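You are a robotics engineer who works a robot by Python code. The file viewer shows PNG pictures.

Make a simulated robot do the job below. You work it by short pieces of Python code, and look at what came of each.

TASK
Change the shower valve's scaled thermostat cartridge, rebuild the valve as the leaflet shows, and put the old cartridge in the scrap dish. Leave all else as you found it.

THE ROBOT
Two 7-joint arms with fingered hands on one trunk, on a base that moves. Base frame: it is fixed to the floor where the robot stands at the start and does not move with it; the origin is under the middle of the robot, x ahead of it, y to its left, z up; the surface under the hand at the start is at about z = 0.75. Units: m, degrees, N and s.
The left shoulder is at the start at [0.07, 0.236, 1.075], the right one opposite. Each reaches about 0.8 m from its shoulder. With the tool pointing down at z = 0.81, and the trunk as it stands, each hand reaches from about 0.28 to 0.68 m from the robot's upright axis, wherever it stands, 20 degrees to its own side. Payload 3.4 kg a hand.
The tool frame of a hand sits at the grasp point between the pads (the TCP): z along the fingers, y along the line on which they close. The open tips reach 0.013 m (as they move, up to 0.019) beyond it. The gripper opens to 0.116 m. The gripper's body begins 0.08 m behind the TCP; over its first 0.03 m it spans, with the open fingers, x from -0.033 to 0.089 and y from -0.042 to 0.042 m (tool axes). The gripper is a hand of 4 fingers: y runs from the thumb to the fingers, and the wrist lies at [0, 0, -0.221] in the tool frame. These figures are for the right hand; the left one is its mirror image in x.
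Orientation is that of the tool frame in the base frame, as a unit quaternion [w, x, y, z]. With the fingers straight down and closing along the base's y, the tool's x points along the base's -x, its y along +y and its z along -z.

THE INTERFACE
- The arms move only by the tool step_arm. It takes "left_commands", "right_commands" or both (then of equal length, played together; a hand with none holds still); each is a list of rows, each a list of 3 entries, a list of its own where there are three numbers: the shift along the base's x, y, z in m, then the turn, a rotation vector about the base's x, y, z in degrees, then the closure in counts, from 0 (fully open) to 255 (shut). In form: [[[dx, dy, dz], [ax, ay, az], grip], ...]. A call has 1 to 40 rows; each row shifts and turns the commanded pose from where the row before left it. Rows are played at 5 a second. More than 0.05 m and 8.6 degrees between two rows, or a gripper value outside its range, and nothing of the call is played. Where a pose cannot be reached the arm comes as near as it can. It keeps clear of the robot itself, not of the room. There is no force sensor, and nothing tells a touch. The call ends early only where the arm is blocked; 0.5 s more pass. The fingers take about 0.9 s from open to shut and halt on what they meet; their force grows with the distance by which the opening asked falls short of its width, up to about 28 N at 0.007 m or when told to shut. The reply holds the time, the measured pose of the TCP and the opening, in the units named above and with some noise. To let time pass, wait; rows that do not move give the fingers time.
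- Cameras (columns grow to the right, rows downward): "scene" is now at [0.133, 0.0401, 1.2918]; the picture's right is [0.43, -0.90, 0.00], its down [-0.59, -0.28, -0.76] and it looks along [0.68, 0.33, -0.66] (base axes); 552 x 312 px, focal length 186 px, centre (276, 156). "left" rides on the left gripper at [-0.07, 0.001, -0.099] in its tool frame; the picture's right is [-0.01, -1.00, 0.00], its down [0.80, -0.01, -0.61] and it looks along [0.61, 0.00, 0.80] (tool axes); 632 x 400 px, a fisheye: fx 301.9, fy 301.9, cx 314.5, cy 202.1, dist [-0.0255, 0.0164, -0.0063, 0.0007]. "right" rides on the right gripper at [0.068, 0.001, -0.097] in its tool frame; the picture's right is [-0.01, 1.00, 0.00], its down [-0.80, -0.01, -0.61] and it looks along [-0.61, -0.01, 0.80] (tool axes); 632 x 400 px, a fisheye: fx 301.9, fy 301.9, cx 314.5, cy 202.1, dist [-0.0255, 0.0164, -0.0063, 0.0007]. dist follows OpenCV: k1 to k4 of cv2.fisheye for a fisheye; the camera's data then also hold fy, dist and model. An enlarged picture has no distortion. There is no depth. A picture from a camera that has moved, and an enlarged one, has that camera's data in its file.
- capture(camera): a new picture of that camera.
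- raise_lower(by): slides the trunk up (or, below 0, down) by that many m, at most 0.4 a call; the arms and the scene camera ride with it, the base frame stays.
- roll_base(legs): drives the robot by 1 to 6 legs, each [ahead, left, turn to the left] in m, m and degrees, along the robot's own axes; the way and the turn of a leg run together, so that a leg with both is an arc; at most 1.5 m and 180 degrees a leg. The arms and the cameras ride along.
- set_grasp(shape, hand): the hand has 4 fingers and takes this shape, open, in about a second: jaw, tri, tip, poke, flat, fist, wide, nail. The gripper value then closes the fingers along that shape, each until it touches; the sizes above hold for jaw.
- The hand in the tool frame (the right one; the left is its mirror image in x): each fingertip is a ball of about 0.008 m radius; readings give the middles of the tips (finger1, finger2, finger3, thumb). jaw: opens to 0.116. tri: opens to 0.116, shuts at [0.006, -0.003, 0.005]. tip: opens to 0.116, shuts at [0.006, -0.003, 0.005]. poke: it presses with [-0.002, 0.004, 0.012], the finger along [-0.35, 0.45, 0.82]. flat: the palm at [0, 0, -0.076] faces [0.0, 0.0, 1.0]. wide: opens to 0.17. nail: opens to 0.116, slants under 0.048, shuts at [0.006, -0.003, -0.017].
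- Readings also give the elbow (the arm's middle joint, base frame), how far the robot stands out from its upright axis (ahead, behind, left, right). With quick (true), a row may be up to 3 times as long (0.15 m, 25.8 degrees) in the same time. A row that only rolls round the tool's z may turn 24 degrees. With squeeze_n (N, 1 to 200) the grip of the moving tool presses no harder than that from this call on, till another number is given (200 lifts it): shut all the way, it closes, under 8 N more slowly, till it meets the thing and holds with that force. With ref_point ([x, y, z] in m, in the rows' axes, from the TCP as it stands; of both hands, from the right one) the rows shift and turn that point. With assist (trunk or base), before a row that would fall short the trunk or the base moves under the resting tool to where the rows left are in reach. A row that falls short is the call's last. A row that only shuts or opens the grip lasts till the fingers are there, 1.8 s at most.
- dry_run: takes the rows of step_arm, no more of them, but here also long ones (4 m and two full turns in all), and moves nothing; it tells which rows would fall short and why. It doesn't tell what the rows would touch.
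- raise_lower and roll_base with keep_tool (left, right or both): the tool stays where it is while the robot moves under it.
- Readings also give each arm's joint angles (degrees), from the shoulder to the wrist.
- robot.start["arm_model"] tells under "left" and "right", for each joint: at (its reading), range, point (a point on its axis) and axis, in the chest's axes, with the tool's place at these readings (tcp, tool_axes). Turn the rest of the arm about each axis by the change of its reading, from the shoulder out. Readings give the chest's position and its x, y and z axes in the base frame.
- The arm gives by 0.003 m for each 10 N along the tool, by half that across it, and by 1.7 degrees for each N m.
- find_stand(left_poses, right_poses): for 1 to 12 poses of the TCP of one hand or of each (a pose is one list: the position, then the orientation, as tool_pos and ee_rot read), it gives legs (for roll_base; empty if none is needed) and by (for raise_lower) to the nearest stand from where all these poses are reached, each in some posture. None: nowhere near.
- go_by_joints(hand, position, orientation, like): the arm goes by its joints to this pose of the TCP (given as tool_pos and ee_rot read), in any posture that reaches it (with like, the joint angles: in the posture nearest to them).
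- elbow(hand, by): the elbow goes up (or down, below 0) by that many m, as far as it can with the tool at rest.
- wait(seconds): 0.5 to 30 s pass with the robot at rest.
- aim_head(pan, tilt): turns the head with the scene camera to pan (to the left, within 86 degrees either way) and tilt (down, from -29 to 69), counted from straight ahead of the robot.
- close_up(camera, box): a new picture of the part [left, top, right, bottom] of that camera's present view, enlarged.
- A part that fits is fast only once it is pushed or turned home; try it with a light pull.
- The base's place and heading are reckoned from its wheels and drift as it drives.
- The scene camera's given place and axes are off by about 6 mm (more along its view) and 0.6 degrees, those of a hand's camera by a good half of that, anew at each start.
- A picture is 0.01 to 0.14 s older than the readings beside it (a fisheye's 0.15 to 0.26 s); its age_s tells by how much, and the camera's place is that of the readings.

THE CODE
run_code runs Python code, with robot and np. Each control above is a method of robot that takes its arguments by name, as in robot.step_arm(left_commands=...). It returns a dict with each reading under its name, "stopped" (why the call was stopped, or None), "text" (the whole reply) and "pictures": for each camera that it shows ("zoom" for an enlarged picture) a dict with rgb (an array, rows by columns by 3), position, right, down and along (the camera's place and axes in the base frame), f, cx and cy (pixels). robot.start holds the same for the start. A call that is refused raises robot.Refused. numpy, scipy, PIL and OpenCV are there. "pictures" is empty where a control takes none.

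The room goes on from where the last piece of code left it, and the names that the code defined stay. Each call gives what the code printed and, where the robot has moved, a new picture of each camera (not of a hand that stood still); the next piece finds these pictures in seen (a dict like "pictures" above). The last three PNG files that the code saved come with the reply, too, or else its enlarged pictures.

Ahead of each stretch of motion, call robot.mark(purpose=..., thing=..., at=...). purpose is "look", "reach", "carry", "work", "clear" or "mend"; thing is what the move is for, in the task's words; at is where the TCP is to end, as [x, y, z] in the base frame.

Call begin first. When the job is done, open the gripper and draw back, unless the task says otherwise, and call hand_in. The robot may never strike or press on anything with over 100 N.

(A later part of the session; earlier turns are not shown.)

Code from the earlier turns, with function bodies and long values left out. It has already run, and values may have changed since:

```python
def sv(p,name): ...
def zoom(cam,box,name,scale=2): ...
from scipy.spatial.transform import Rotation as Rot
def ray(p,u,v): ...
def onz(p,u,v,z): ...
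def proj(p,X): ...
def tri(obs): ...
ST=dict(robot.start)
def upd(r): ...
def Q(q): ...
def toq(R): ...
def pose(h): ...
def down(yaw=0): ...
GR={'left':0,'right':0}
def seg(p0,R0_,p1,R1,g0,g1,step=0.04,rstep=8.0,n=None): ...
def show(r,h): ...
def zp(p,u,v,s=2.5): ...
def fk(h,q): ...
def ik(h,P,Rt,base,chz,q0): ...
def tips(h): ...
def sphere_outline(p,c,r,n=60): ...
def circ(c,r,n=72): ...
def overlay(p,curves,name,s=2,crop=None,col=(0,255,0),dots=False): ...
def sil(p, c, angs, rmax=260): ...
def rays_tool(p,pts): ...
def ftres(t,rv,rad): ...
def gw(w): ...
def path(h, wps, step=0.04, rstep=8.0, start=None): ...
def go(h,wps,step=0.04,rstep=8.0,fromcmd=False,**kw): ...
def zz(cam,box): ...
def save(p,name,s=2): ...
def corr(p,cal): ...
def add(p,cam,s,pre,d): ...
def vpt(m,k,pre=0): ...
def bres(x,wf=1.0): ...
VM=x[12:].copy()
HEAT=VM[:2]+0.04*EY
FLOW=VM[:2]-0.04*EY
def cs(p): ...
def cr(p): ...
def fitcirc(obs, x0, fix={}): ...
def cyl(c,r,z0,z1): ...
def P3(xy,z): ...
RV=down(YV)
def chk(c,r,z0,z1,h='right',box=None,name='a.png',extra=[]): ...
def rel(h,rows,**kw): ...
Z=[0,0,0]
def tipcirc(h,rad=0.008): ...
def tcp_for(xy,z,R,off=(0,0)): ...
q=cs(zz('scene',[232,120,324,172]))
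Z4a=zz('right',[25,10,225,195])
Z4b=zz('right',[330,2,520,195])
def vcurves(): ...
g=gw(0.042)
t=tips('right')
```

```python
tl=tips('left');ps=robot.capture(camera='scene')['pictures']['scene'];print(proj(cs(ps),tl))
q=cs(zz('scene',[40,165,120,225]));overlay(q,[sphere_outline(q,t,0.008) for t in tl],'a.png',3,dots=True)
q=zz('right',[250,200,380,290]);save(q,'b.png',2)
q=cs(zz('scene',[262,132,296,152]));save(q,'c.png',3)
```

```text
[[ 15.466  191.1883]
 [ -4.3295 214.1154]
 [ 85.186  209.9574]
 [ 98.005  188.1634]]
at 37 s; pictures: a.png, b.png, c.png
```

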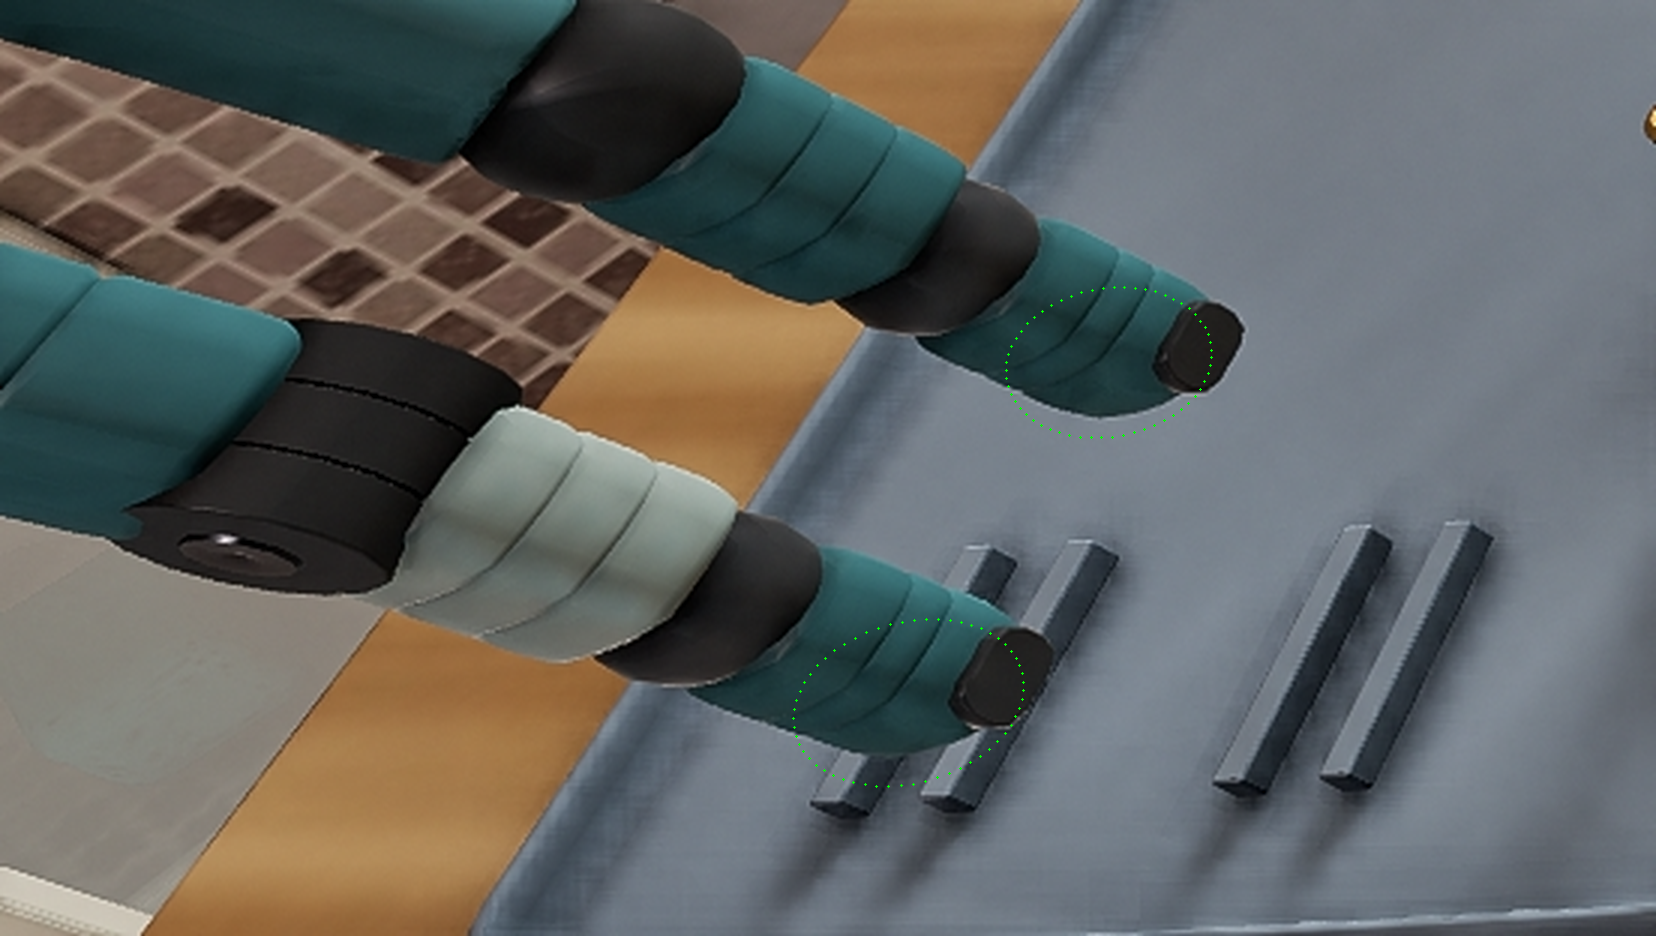

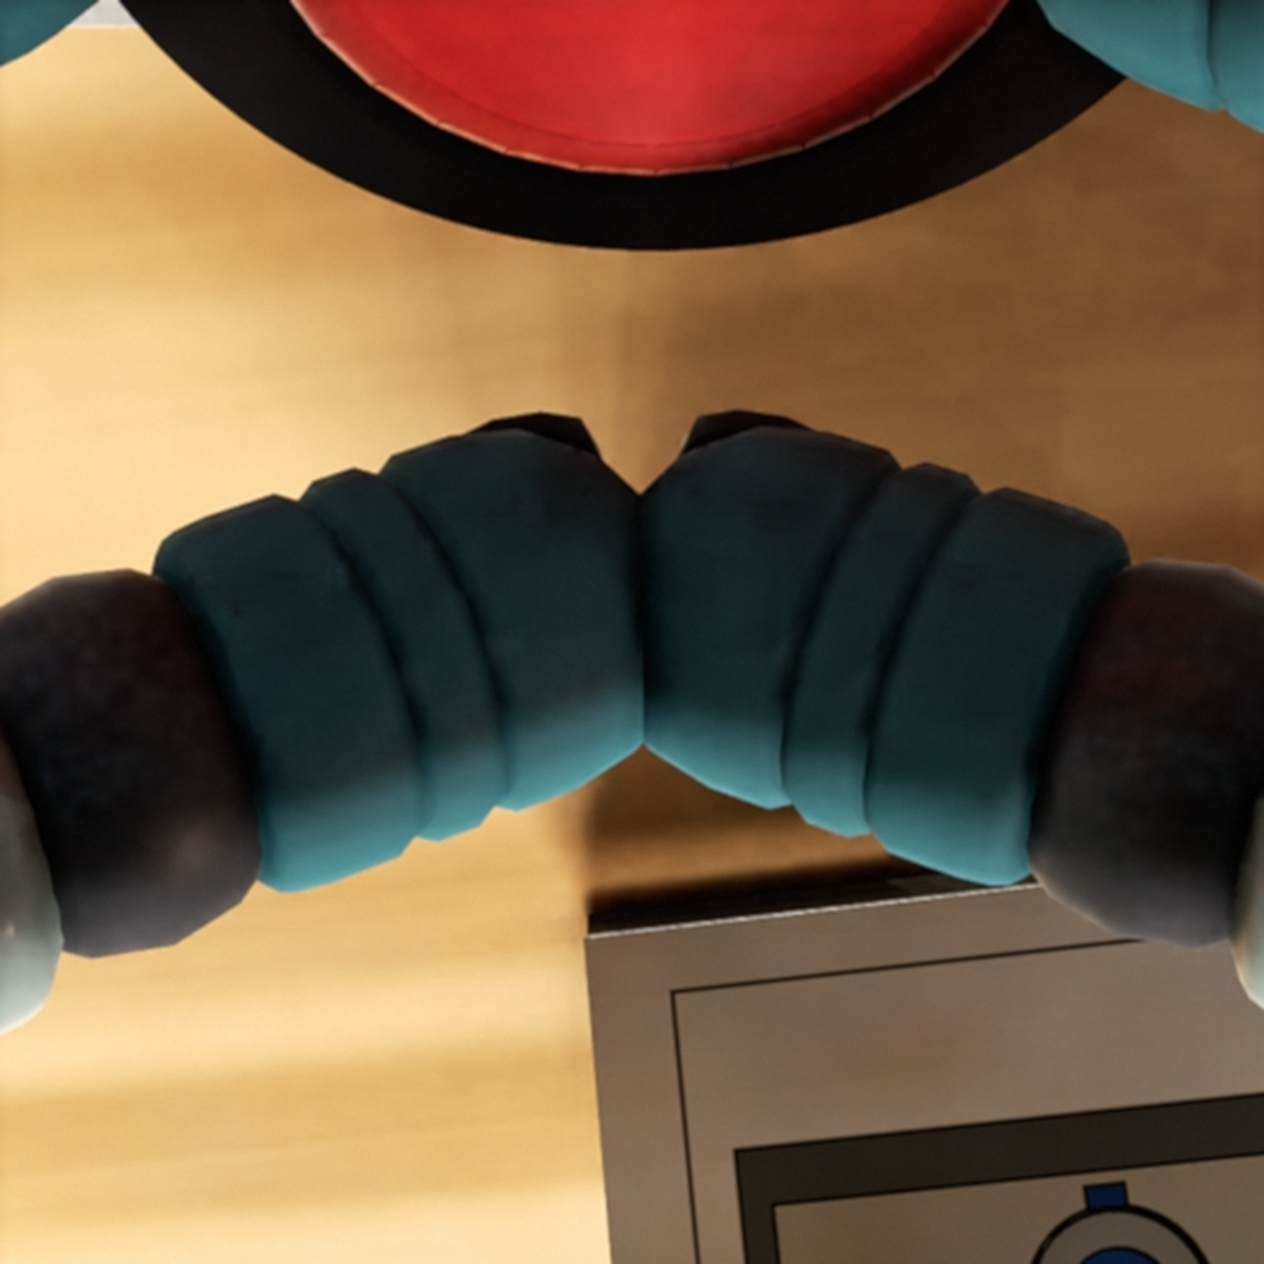

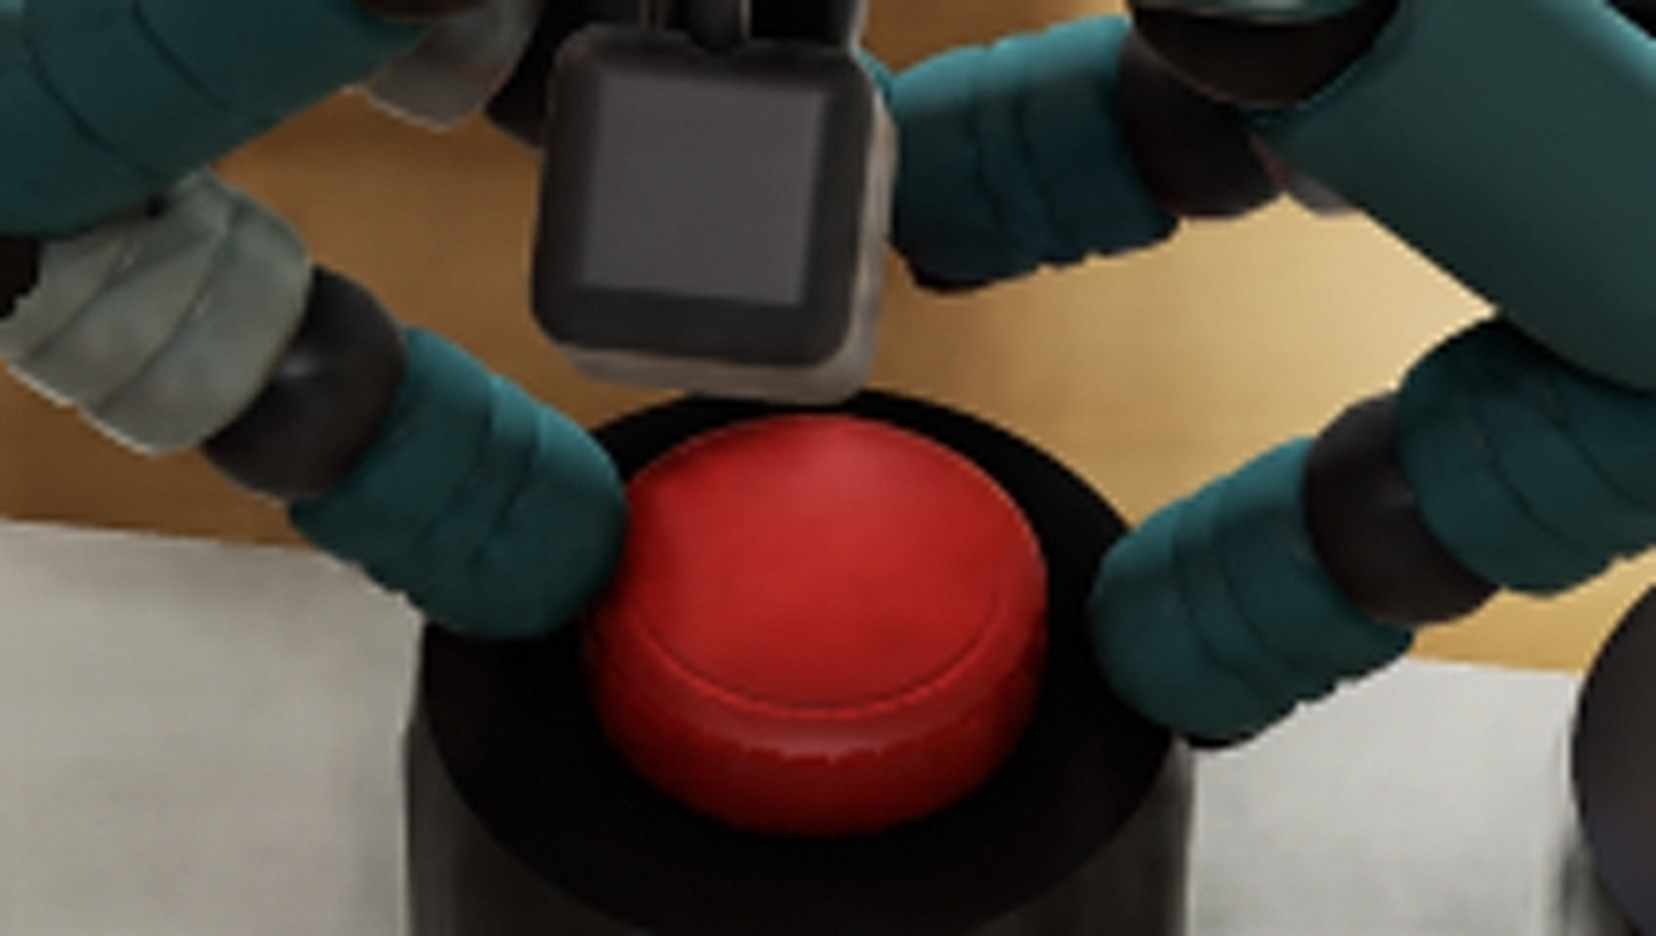

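```python
robot.mark(purpose='mend',thing='red cap',at=tcp_for(HEAT,0.851,RV,(0.019,0)).tolist())
g=gw(0.040)
r=rel('right',[[[0.0004,0.0002,0.001],Z,g],[[0.0012,0.0004,0.0015],Z,g],[Z,Z,g],[Z,Z,g]],squeeze_n=15)
print(np.array(ST['right_fingertips']));t=tips('right');print((t[0]+t[3])/2,HEAT,t[[0,3],2])
```

```text
t 38.2 stopped None right pos [ 0.7407 -0.1629  0.8554] rot [  0.1  -0.3 -12.3] w 0.0409
[[ 0.0189  0.026  -0.0159]
 [-0.0189  0.0256 -0.0157]
 [-0.0192 -0.0261 -0.0162]
 [ 0.0194 -0.0269 -0.0149]]
[ 0.7218 -0.1593  0.8707] [ 0.7199 -0.1605] [0.8713 0.8701]
at 38 s; pictures: scene, right
```

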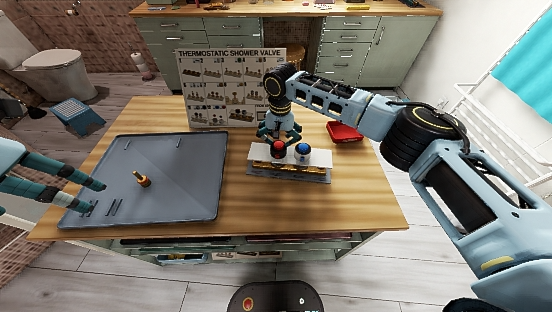

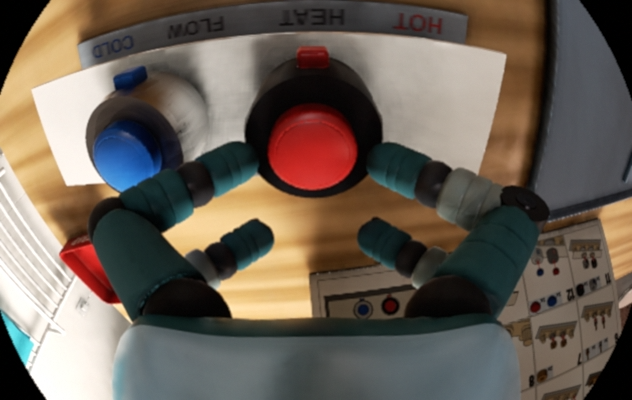

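```python
g=gw(0.0372)
r=rel('right',[[Z,Z,g],[[0,-0.0002,-0.002],Z,g],[[0,0,-0.002],Z,g],[[0,0,-0.0015],Z,g],[Z,Z,g]],squeeze_n=15)
print(np.array(ST['right_fingertips']));t=tips('right');print((t[0]+t[3])/2,HEAT,t[[0,3],2])
r=rel('right',[[Z,Z,255],[Z,Z,255]])
print(np.array(ST['right_fingertips']));t=tips('right');print((t[0]+t[3])/2,HEAT,t[[0,3],2])
_=chk(HEAT,0.016,0.858,0.866)
```

```text
t 39.5 stopped None right pos [ 0.7393 -0.1655  0.852 ] rot [  0.2  -0.3 -12.1] w 0.0355
[[ 0.0196  0.0257 -0.0168]
 [-0.0193  0.0249 -0.0172]
 [-0.019  -0.0247 -0.0167]
 [ 0.0184 -0.0244 -0.0171]]
[ 0.7207 -0.161   0.8688] [ 0.7199 -0.1605] [0.8688 0.8689]
t 40.6 stopped None right pos [ 0.7394 -0.1648  0.8509] rot [  0.2  -0.2 -12.1] w 0.0238
[[ 0.0193  0.0223 -0.0189]
 [-0.0192  0.0143 -0.0173]
 [-0.02   -0.014  -0.016 ]
 [ 0.0192 -0.0228 -0.0176]]
[ 0.7204 -0.1611  0.8691] [ 0.7199 -0.1605] [0.8698 0.8683]
at 41 s; pictures: scene, right, a.png, s_a.png
```

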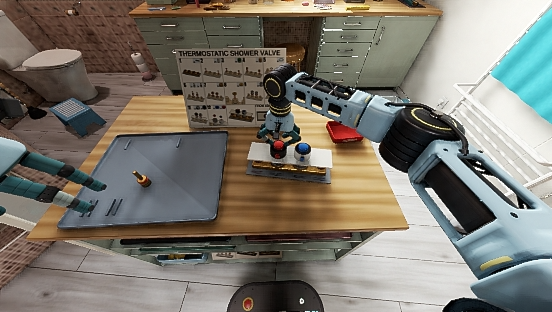

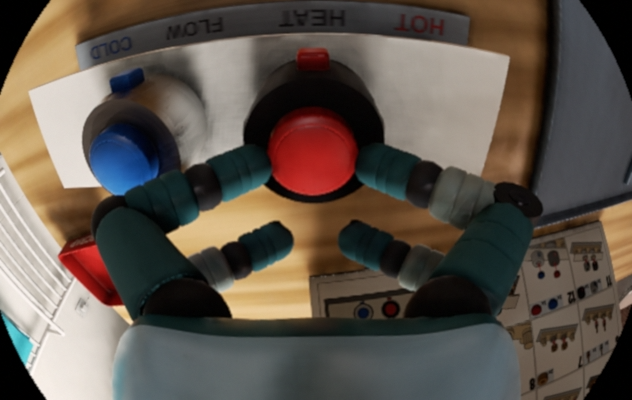

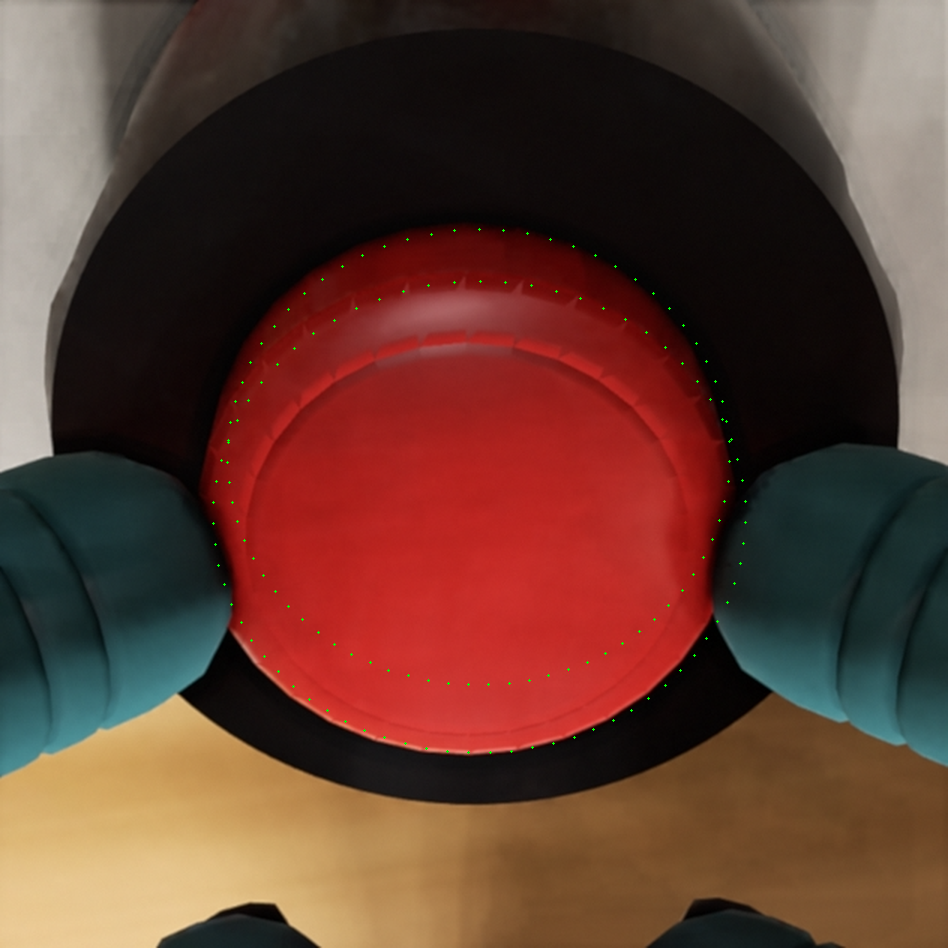

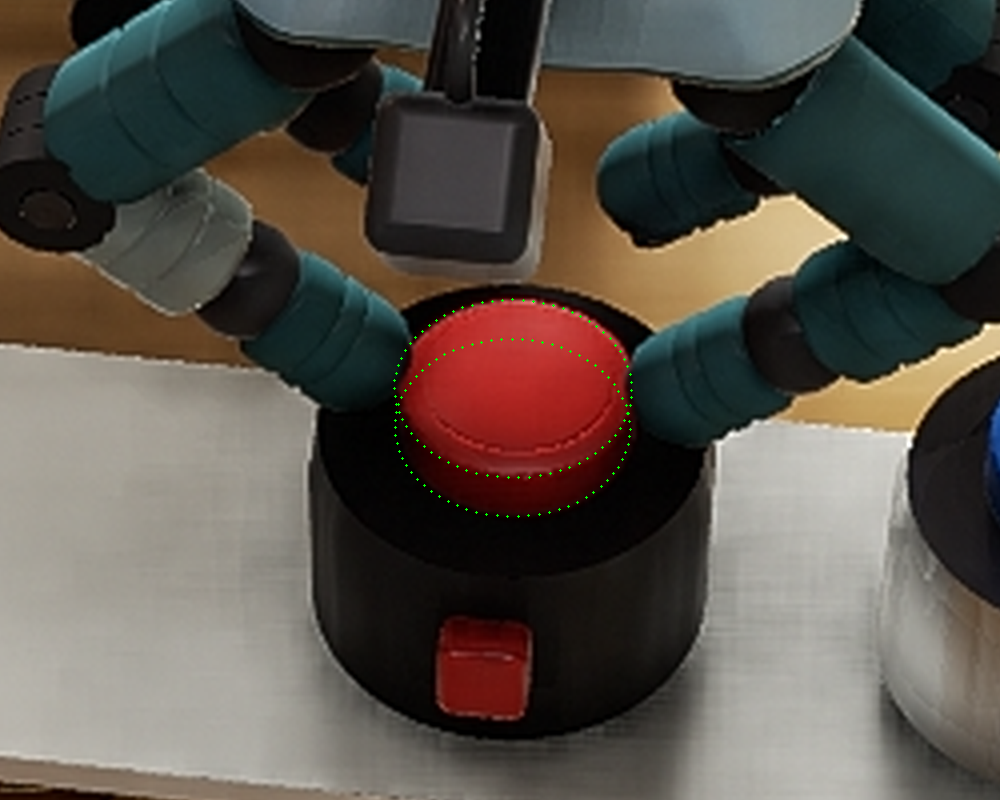

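```python
robot.mark(purpose='work',thing='red cap',at=[0.739,-0.165,0.866])
r=rel('right',[[[-0.0003,0,0.002],Z,255]]*3+[[[0,0,0.004],Z,255]]*2+[[Z,Z,255]])
print(np.array(ST['right_fingertips']));t=tips('right');print((t[0]+t[3])/2,HEAT,t[[0,3],2])
_=chk(HEAT,0.016,0.858,0.866)
```

```text
t 42.4 stopped None right pos [ 0.7405 -0.1647  0.863 ] rot [  0.1  -0.3 -12.3] w 0.0022
[[ 0.0197  0.0093 -0.0182]
 [-0.0196  0.006  -0.0163]
 [-0.0189 -0.0052 -0.0163]
 [ 0.02   -0.012  -0.017 ]]
[ 0.7207 -0.1618  0.8805] [ 0.7199 -0.1605] [0.8811 0.8799]
at 42 s; pictures: scene, right, a.png, s_a.png
```

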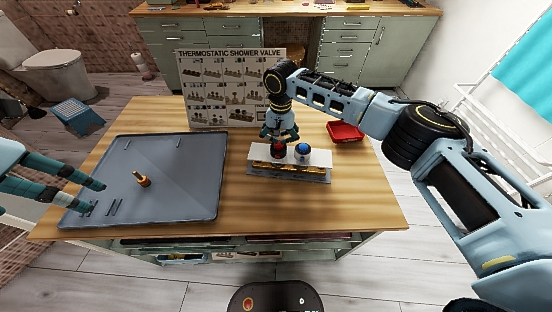

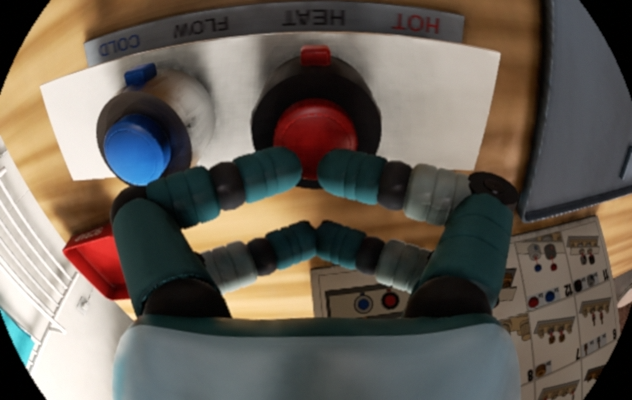

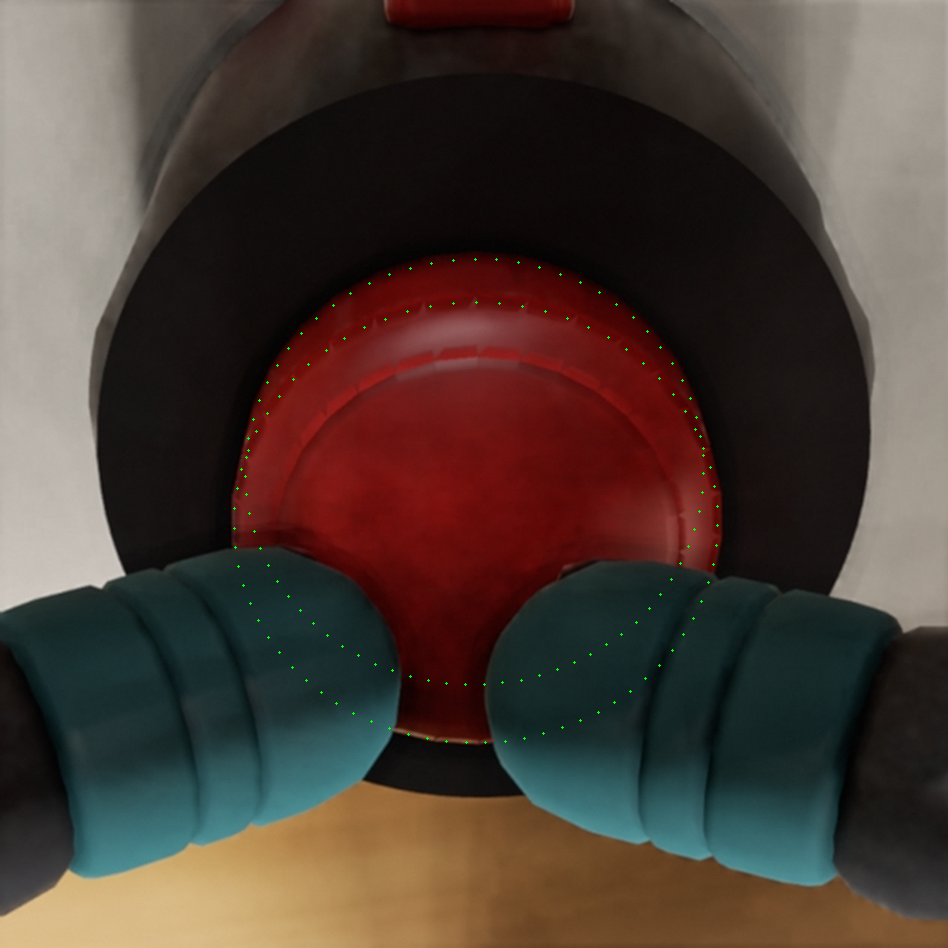

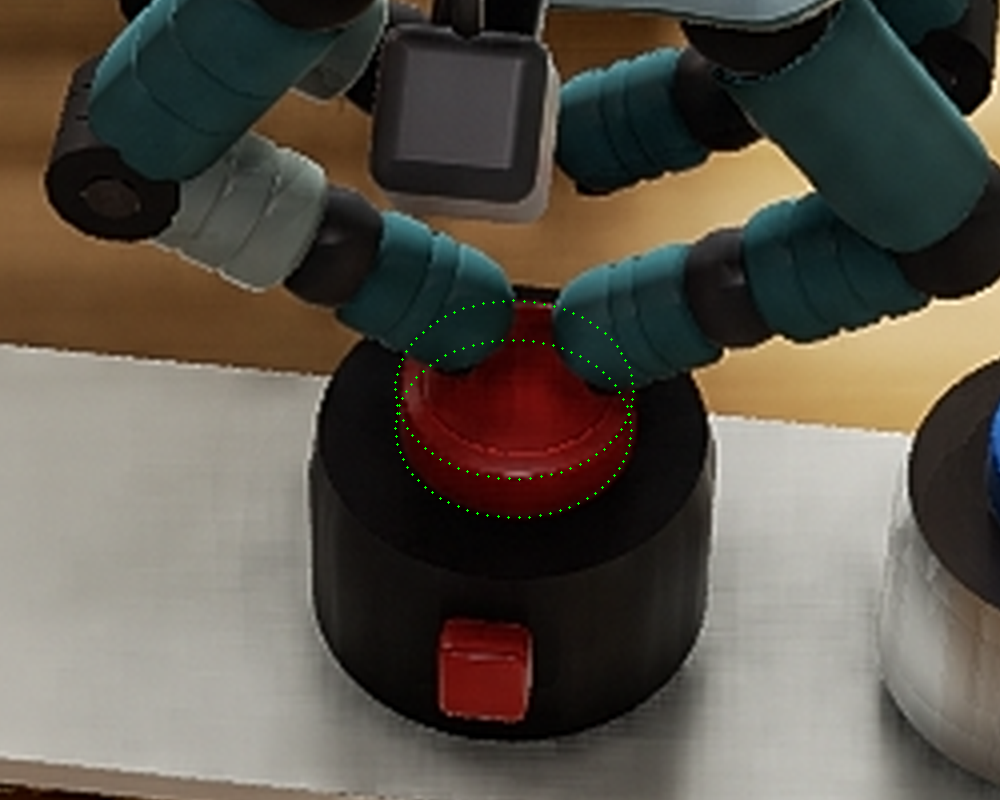

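```python
def lean(phi,al):
    d=np.array([np.cos(np.radians(phi)),np.sin(np.radians(phi)),0]);a=np.radians(al)
    z=np.sin(a)*d+np.array([0,0,-np.cos(a)]);x=np.cos(a)*d+np.array([0,0,np.sin(a)])
    return Rot.from_matrix(np.array([x,np.cross(z,x),z]).T)
BASE=(0.186,-0.111,-2.0)
qn=np.array(ST['right_joint angles']);print(qn)
for phi in (35,50,65,78):
    Rl=lean(phi,65);print(phi)
    for n,P in [('red',[0.72,-0.1605,0.866]),('blue',[0.703,-0.239,0.866]),('p1',[0.625,-0.005,0.763]),('p2',[0.545,-0.005,0.763])]:
        print('  ',n,*ik('right',np.array(P)-Rl.apply([-0.019,0,0.005]),Rl,BASE,1.127,np.array([60,30,-60,90,60,-50,90.])))
```

```text
[ 81.6  10.  -83.9  62.1  80.3 -89.7 -28.2]
35
   red [ 24.  35. -46. 117.  21. -43. 114.] 0.0
   blue [ 18.  52. -39. 122.  32. -34. 111.] 0.0
   p1 [  7.   9. -58. 103. -21. -40. 126.] 0.0
   p2 [  7.  17. -72. 113. -35. -49. 143.] 0.0
50
   red [ 39.  46. -58. 110.  54. -29.  93.] 0.0
   blue [ 40.  62. -60. 114.  77. -20.  76.] 0.0
   p1 [ 13.  16. -56. 103.   9. -32. 101.] 0.0
   p2 [ -2.  18. -57. 115.  -5. -34. 104.] 0.0
65
   red [ 36.  40. -48. 100.  89. -40.  49.] 0.0
   blue [ 24.  48. -33. 103.  99. -47.  38.] 0.0
   p1 [ 31.  25. -70.  98.  43. -23.  85.] 0.0
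   p2 [ 16.  27. -66. 112.  24. -28.  91.] 0.0
78
   red [ 37.  32. -39.  88.  98. -59.  30.] 0.0
   blue [ 29.  40. -29.  90. 104. -66.  24.] 0.0
   p1 [ 33.  23. -66.  91.  82. -31.  42.] 0.0
   p2 [ 37.  32. -81. 107.  57. -19.  73.] 0.0
at 42 s; pictures: none, as the robot has not moved
```

```python
RL=lean(50,65);PO=np.array([-0.019,0,0.005])
def tl_(P,R=None,off=None):
    R=RL if R is None else R;off=PO if off is None else off
    return np.array(P)-R.apply(off)
robot.mark(purpose='mend',thing='red cap',at=tl_(P3(HEAT,0.866)).tolist())
r=rel('right',[[[0,0,0.02],Z,gw(0.02)],[[-0.005,0,0.03],Z,gw(0.04)]])
r=upd(robot.set_grasp(shape='jaw',hand='right'));GR['right']=0
rows,g,end=path('right',[(tl_(P3(HEAT,0.905)),RL,gw(0.04)),(tl_(P3(HEAT,0.882)),RL,None,2)])
d=robot.dry_run(right_commands=rows);print(d['text'])
```

```text
t 43.5 stopped None right pos [ 0.7329 -0.1659  0.9109] rot [  0.2  -0.3 -12.3] w 0.0386
every row is in reach
right fingertips at the last pose, as now bent (base frame): [[0.782, -0.188, 0.92], [0.771, -0.201, 0.886], [0.671, -0.118, 0.885], [0.681, -0.104, 0.919]]
at 44 s; pictures: scene, right
```

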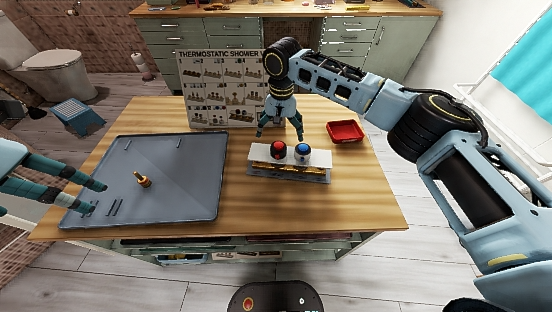

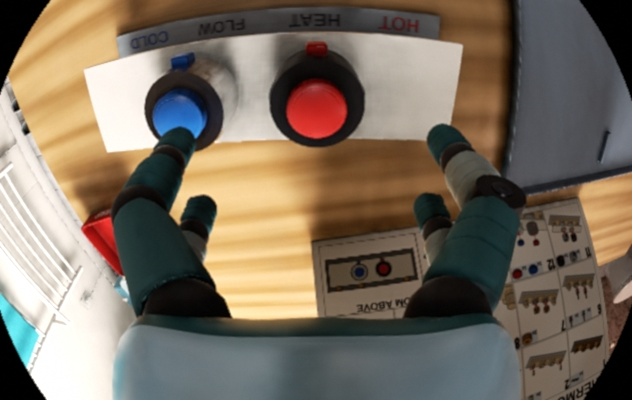

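```python
def lowest(h,rows):
    p,R=pose(h);out=[]
    for d,a,g in rows:
        p=p+np.array(d);R=Rot.from_rotvec(a,degrees=True)*R;y=0.008+0.058*(1-g/255);sx=1 if h=='right' else -1
        pts=np.array([[x,s*y,0.005] for x in(-0.019,0.019) for s in(-1,1)]+[[sx*x,s*0.042,-0.08] for x in(-0.033,0.089) for s in(-1,1)])
        out.append((p+R.apply(pts))[:,2].min()-0.011)
    return np.array(out)
wps=[(tl_(P3(HEAT,0.912)),RL,gw(0.04)),(tl_(P3(HEAT,0.882)),RL,None,2),(tl_(P3(HEAT,0.882)),RL,None,1)]
rows,g,end=path('right',wps);lo=lowest('right',rows);print(lo)
if lo[:-3].min()>0.878:
    r=go('right',wps);print(ST['right_joint angles'],ST['right_elbow'])
    t=tips('right');print(t,(t[1]+t[2])/2,HEAT)
    _=chk(HEAT,0.016,0.858,0.866)
```

```text
[0.8915 0.8883 0.8856 0.8835 0.882  0.8811 0.8809 0.8812 0.882  0.8834 0.8851 0.8873 0.8897 0.8923 0.8952 0.8981 0.901  0.886  0.871  0.871 ]
t 48.8 stopped None right pos [ 0.7238 -0.1558  0.9054] rot [  72.    33.3 -113.1] w 0.0383
   err mm [1.7 2.  4.1] rows 20 chest [0.1864, -0.112, 1.1269]
[43.6, 47.0, -59.7, 111.8, 53.8, -29.9, 96.5] [0.3888, -0.5393, 0.9886]
[[ 0.753  -0.1644  0.9207]
 [ 0.7415 -0.1759  0.8862]
 [ 0.7004 -0.1403  0.8857]
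 [ 0.7102 -0.1275  0.9198]] [ 0.721  -0.1581  0.8859] [ 0.7199 -0.1605]
at 49 s; pictures: scene, right, a.png, s_a.png
```

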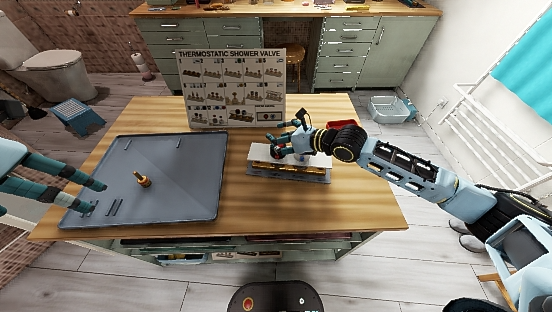

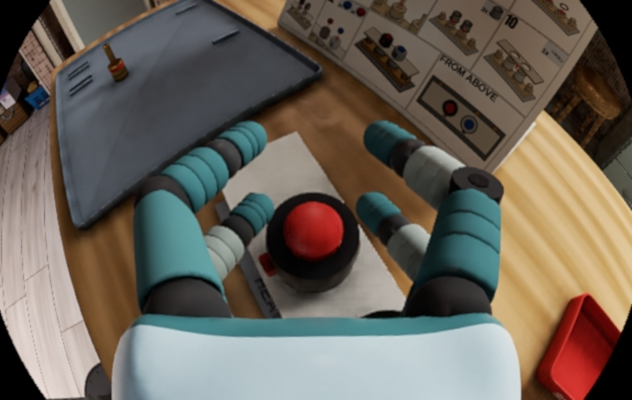

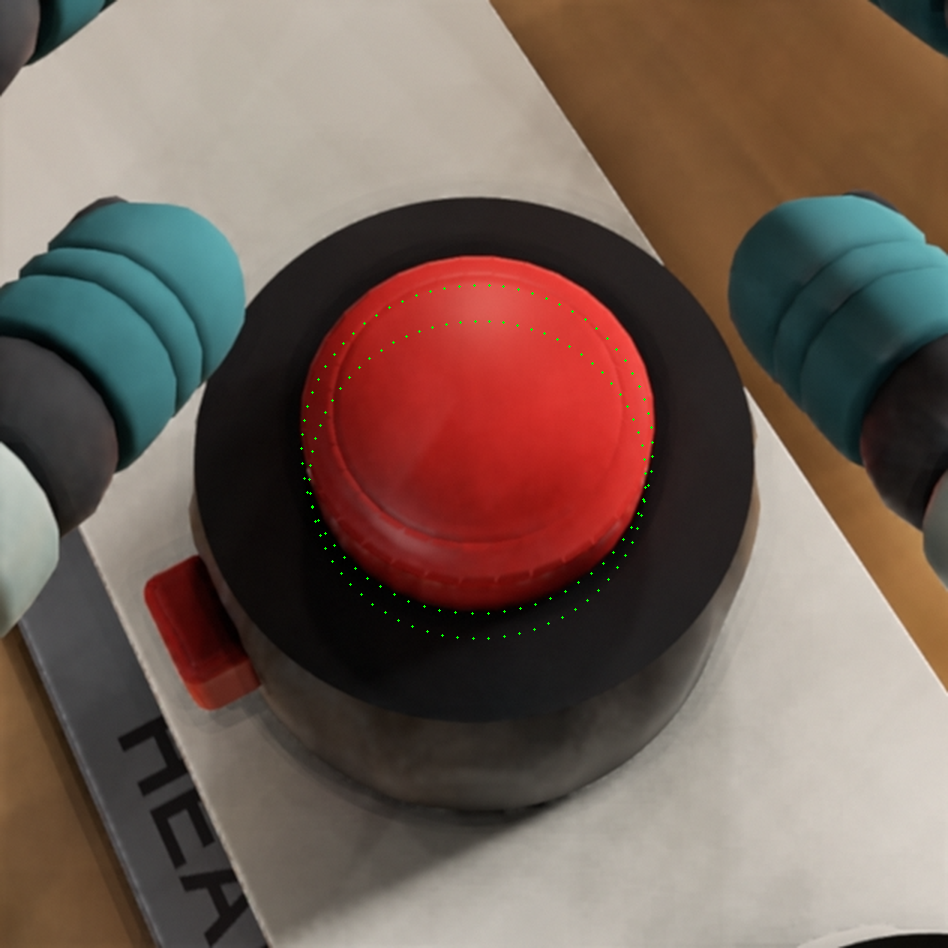

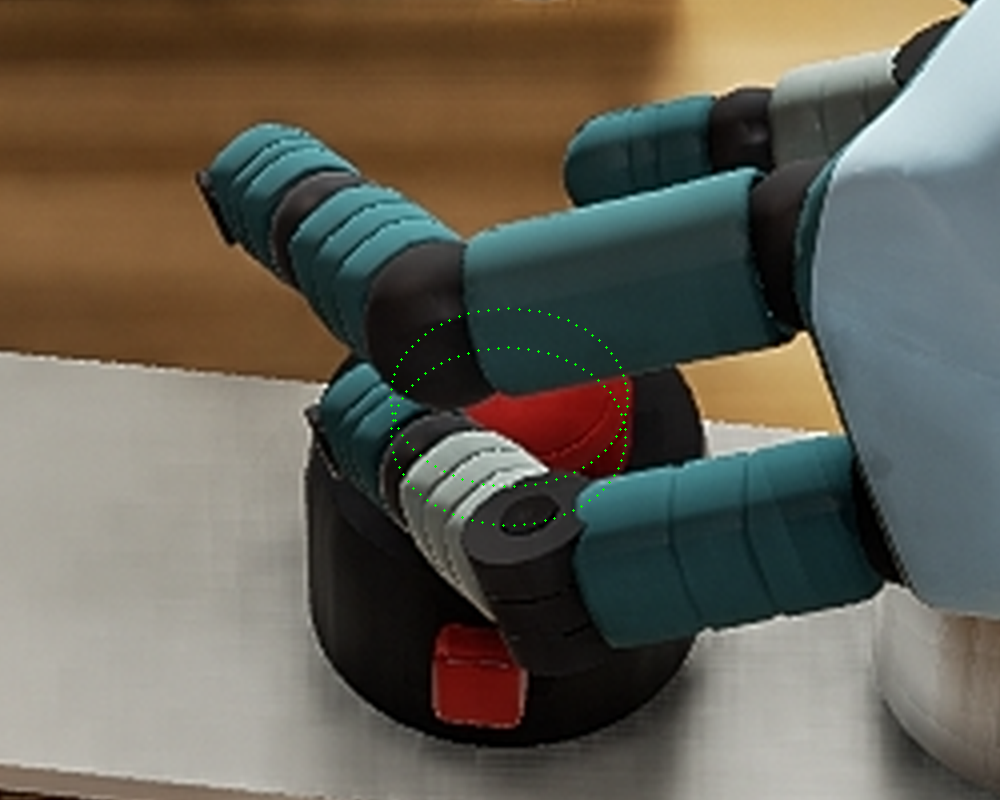

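```python
def settle(h='right'):
    r=upd(robot.wait(seconds=0.5));show(r,h);return r
settle()
t=tips('right');print(t,(t[1]+t[2])/2,HEAT)
Z5c,_=chk(HEAT,0.016,0.858,0.866,extra=[circ(P3(HEAT,0.8578),0.0264)])
Z5a=zz('right',[200,110,420,330]);overlay(cr(Z5a),vcurves(),'b.png',2,dots=True)
```

```text
t 49.3 stopped None right pos [ 0.7237 -0.1557  0.9052] rot [  72.    33.3 -113. ] w 0.0383
[[ 0.7529 -0.1642  0.9206]
 [ 0.7415 -0.1758  0.886 ]
 [ 0.7003 -0.1403  0.8855]
 [ 0.71   -0.1274  0.9196]] [ 0.7209 -0.158   0.8857] [ 0.7199 -0.1605]
at 49 s; pictures: scene, a.png, s_a.png, b.png
```

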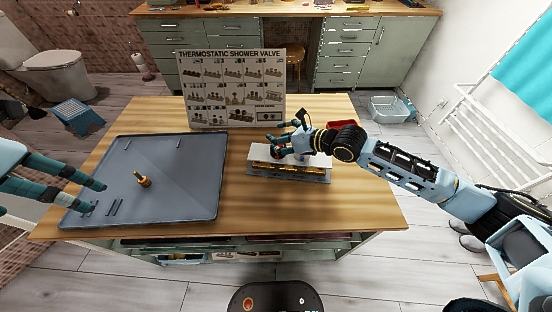

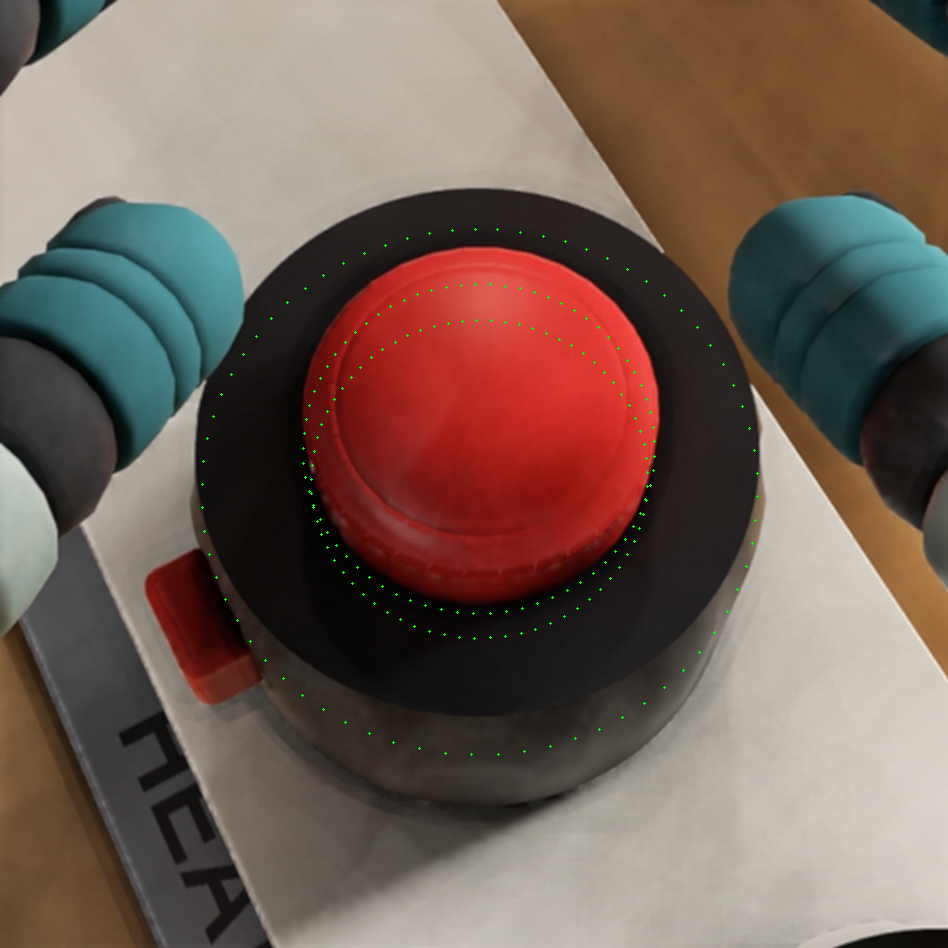

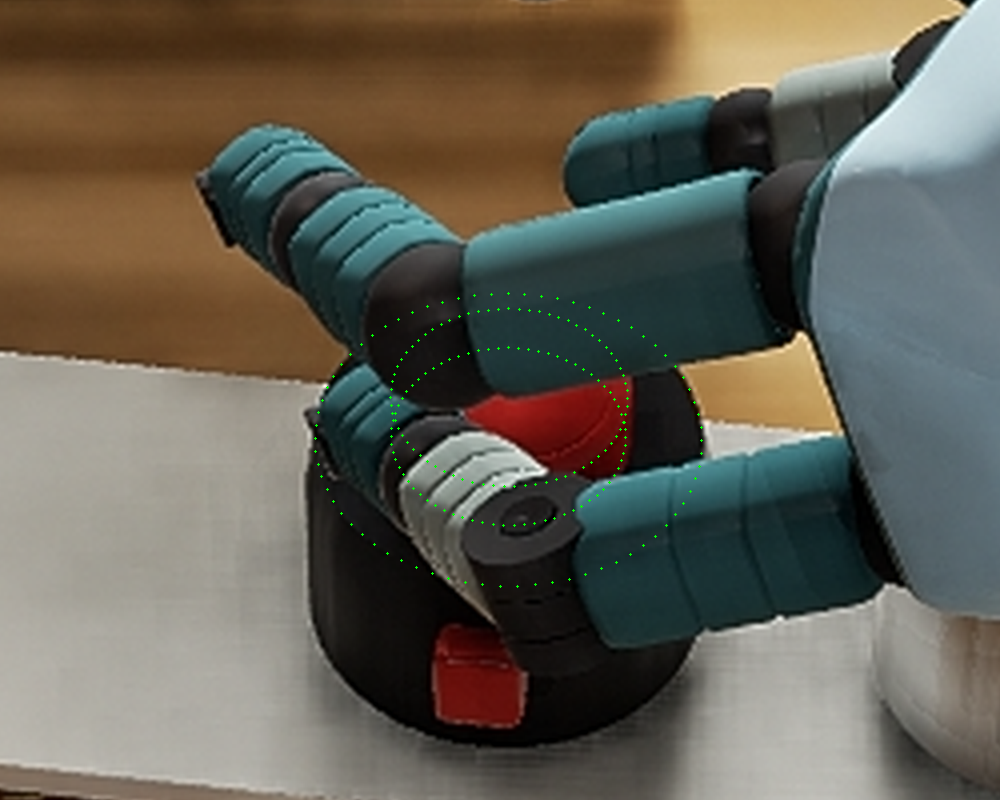

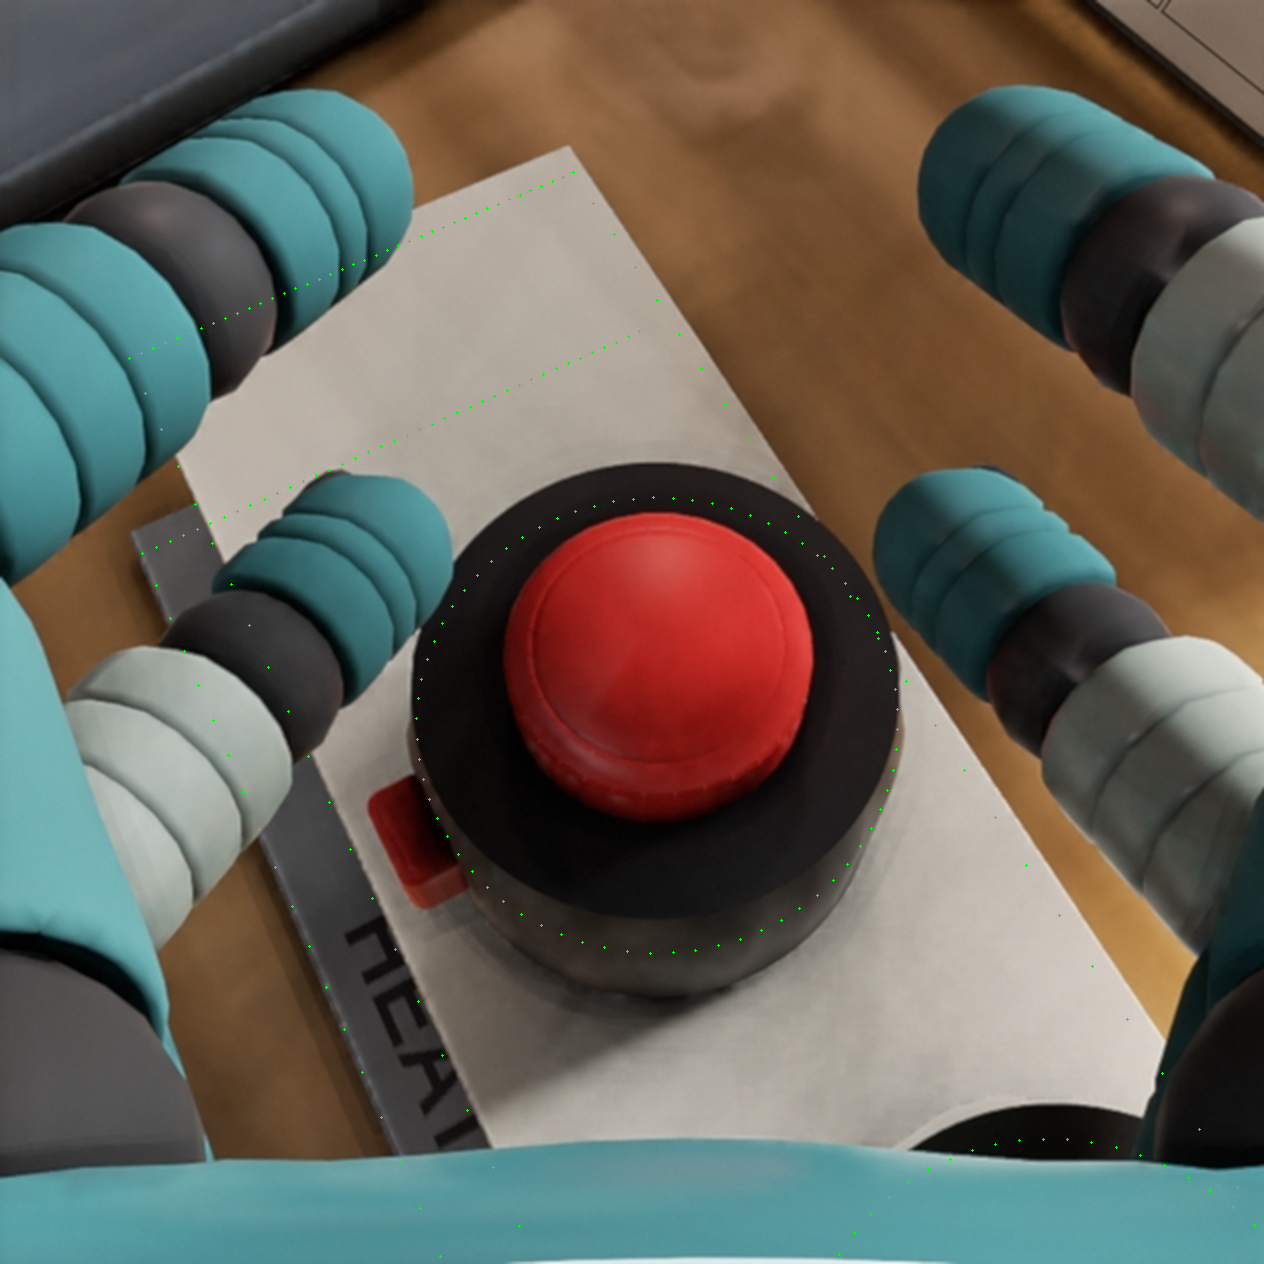

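```python
ST5=dict(ST)
Z5s=zz('scene',[245,112,337,164]);q=cs(Z5s);overlay(q,[sphere_outline(q,t,0.008) for t in tips('right')],'a.png',4,crop=(300,250,1500,1150),dots=True)
q=cr(Z5a);overlay(q,[sphere_outline(q,t,0.008) for t in tips('right')],'b.png',2,dots=True,crop=(0,0,1264,760))
Z5b=zz('right',[40,0,200,130]);save(Z5b,'c.png',1.5)
```

```text
at 49 s; pictures: a.png, b.png, c.png
```

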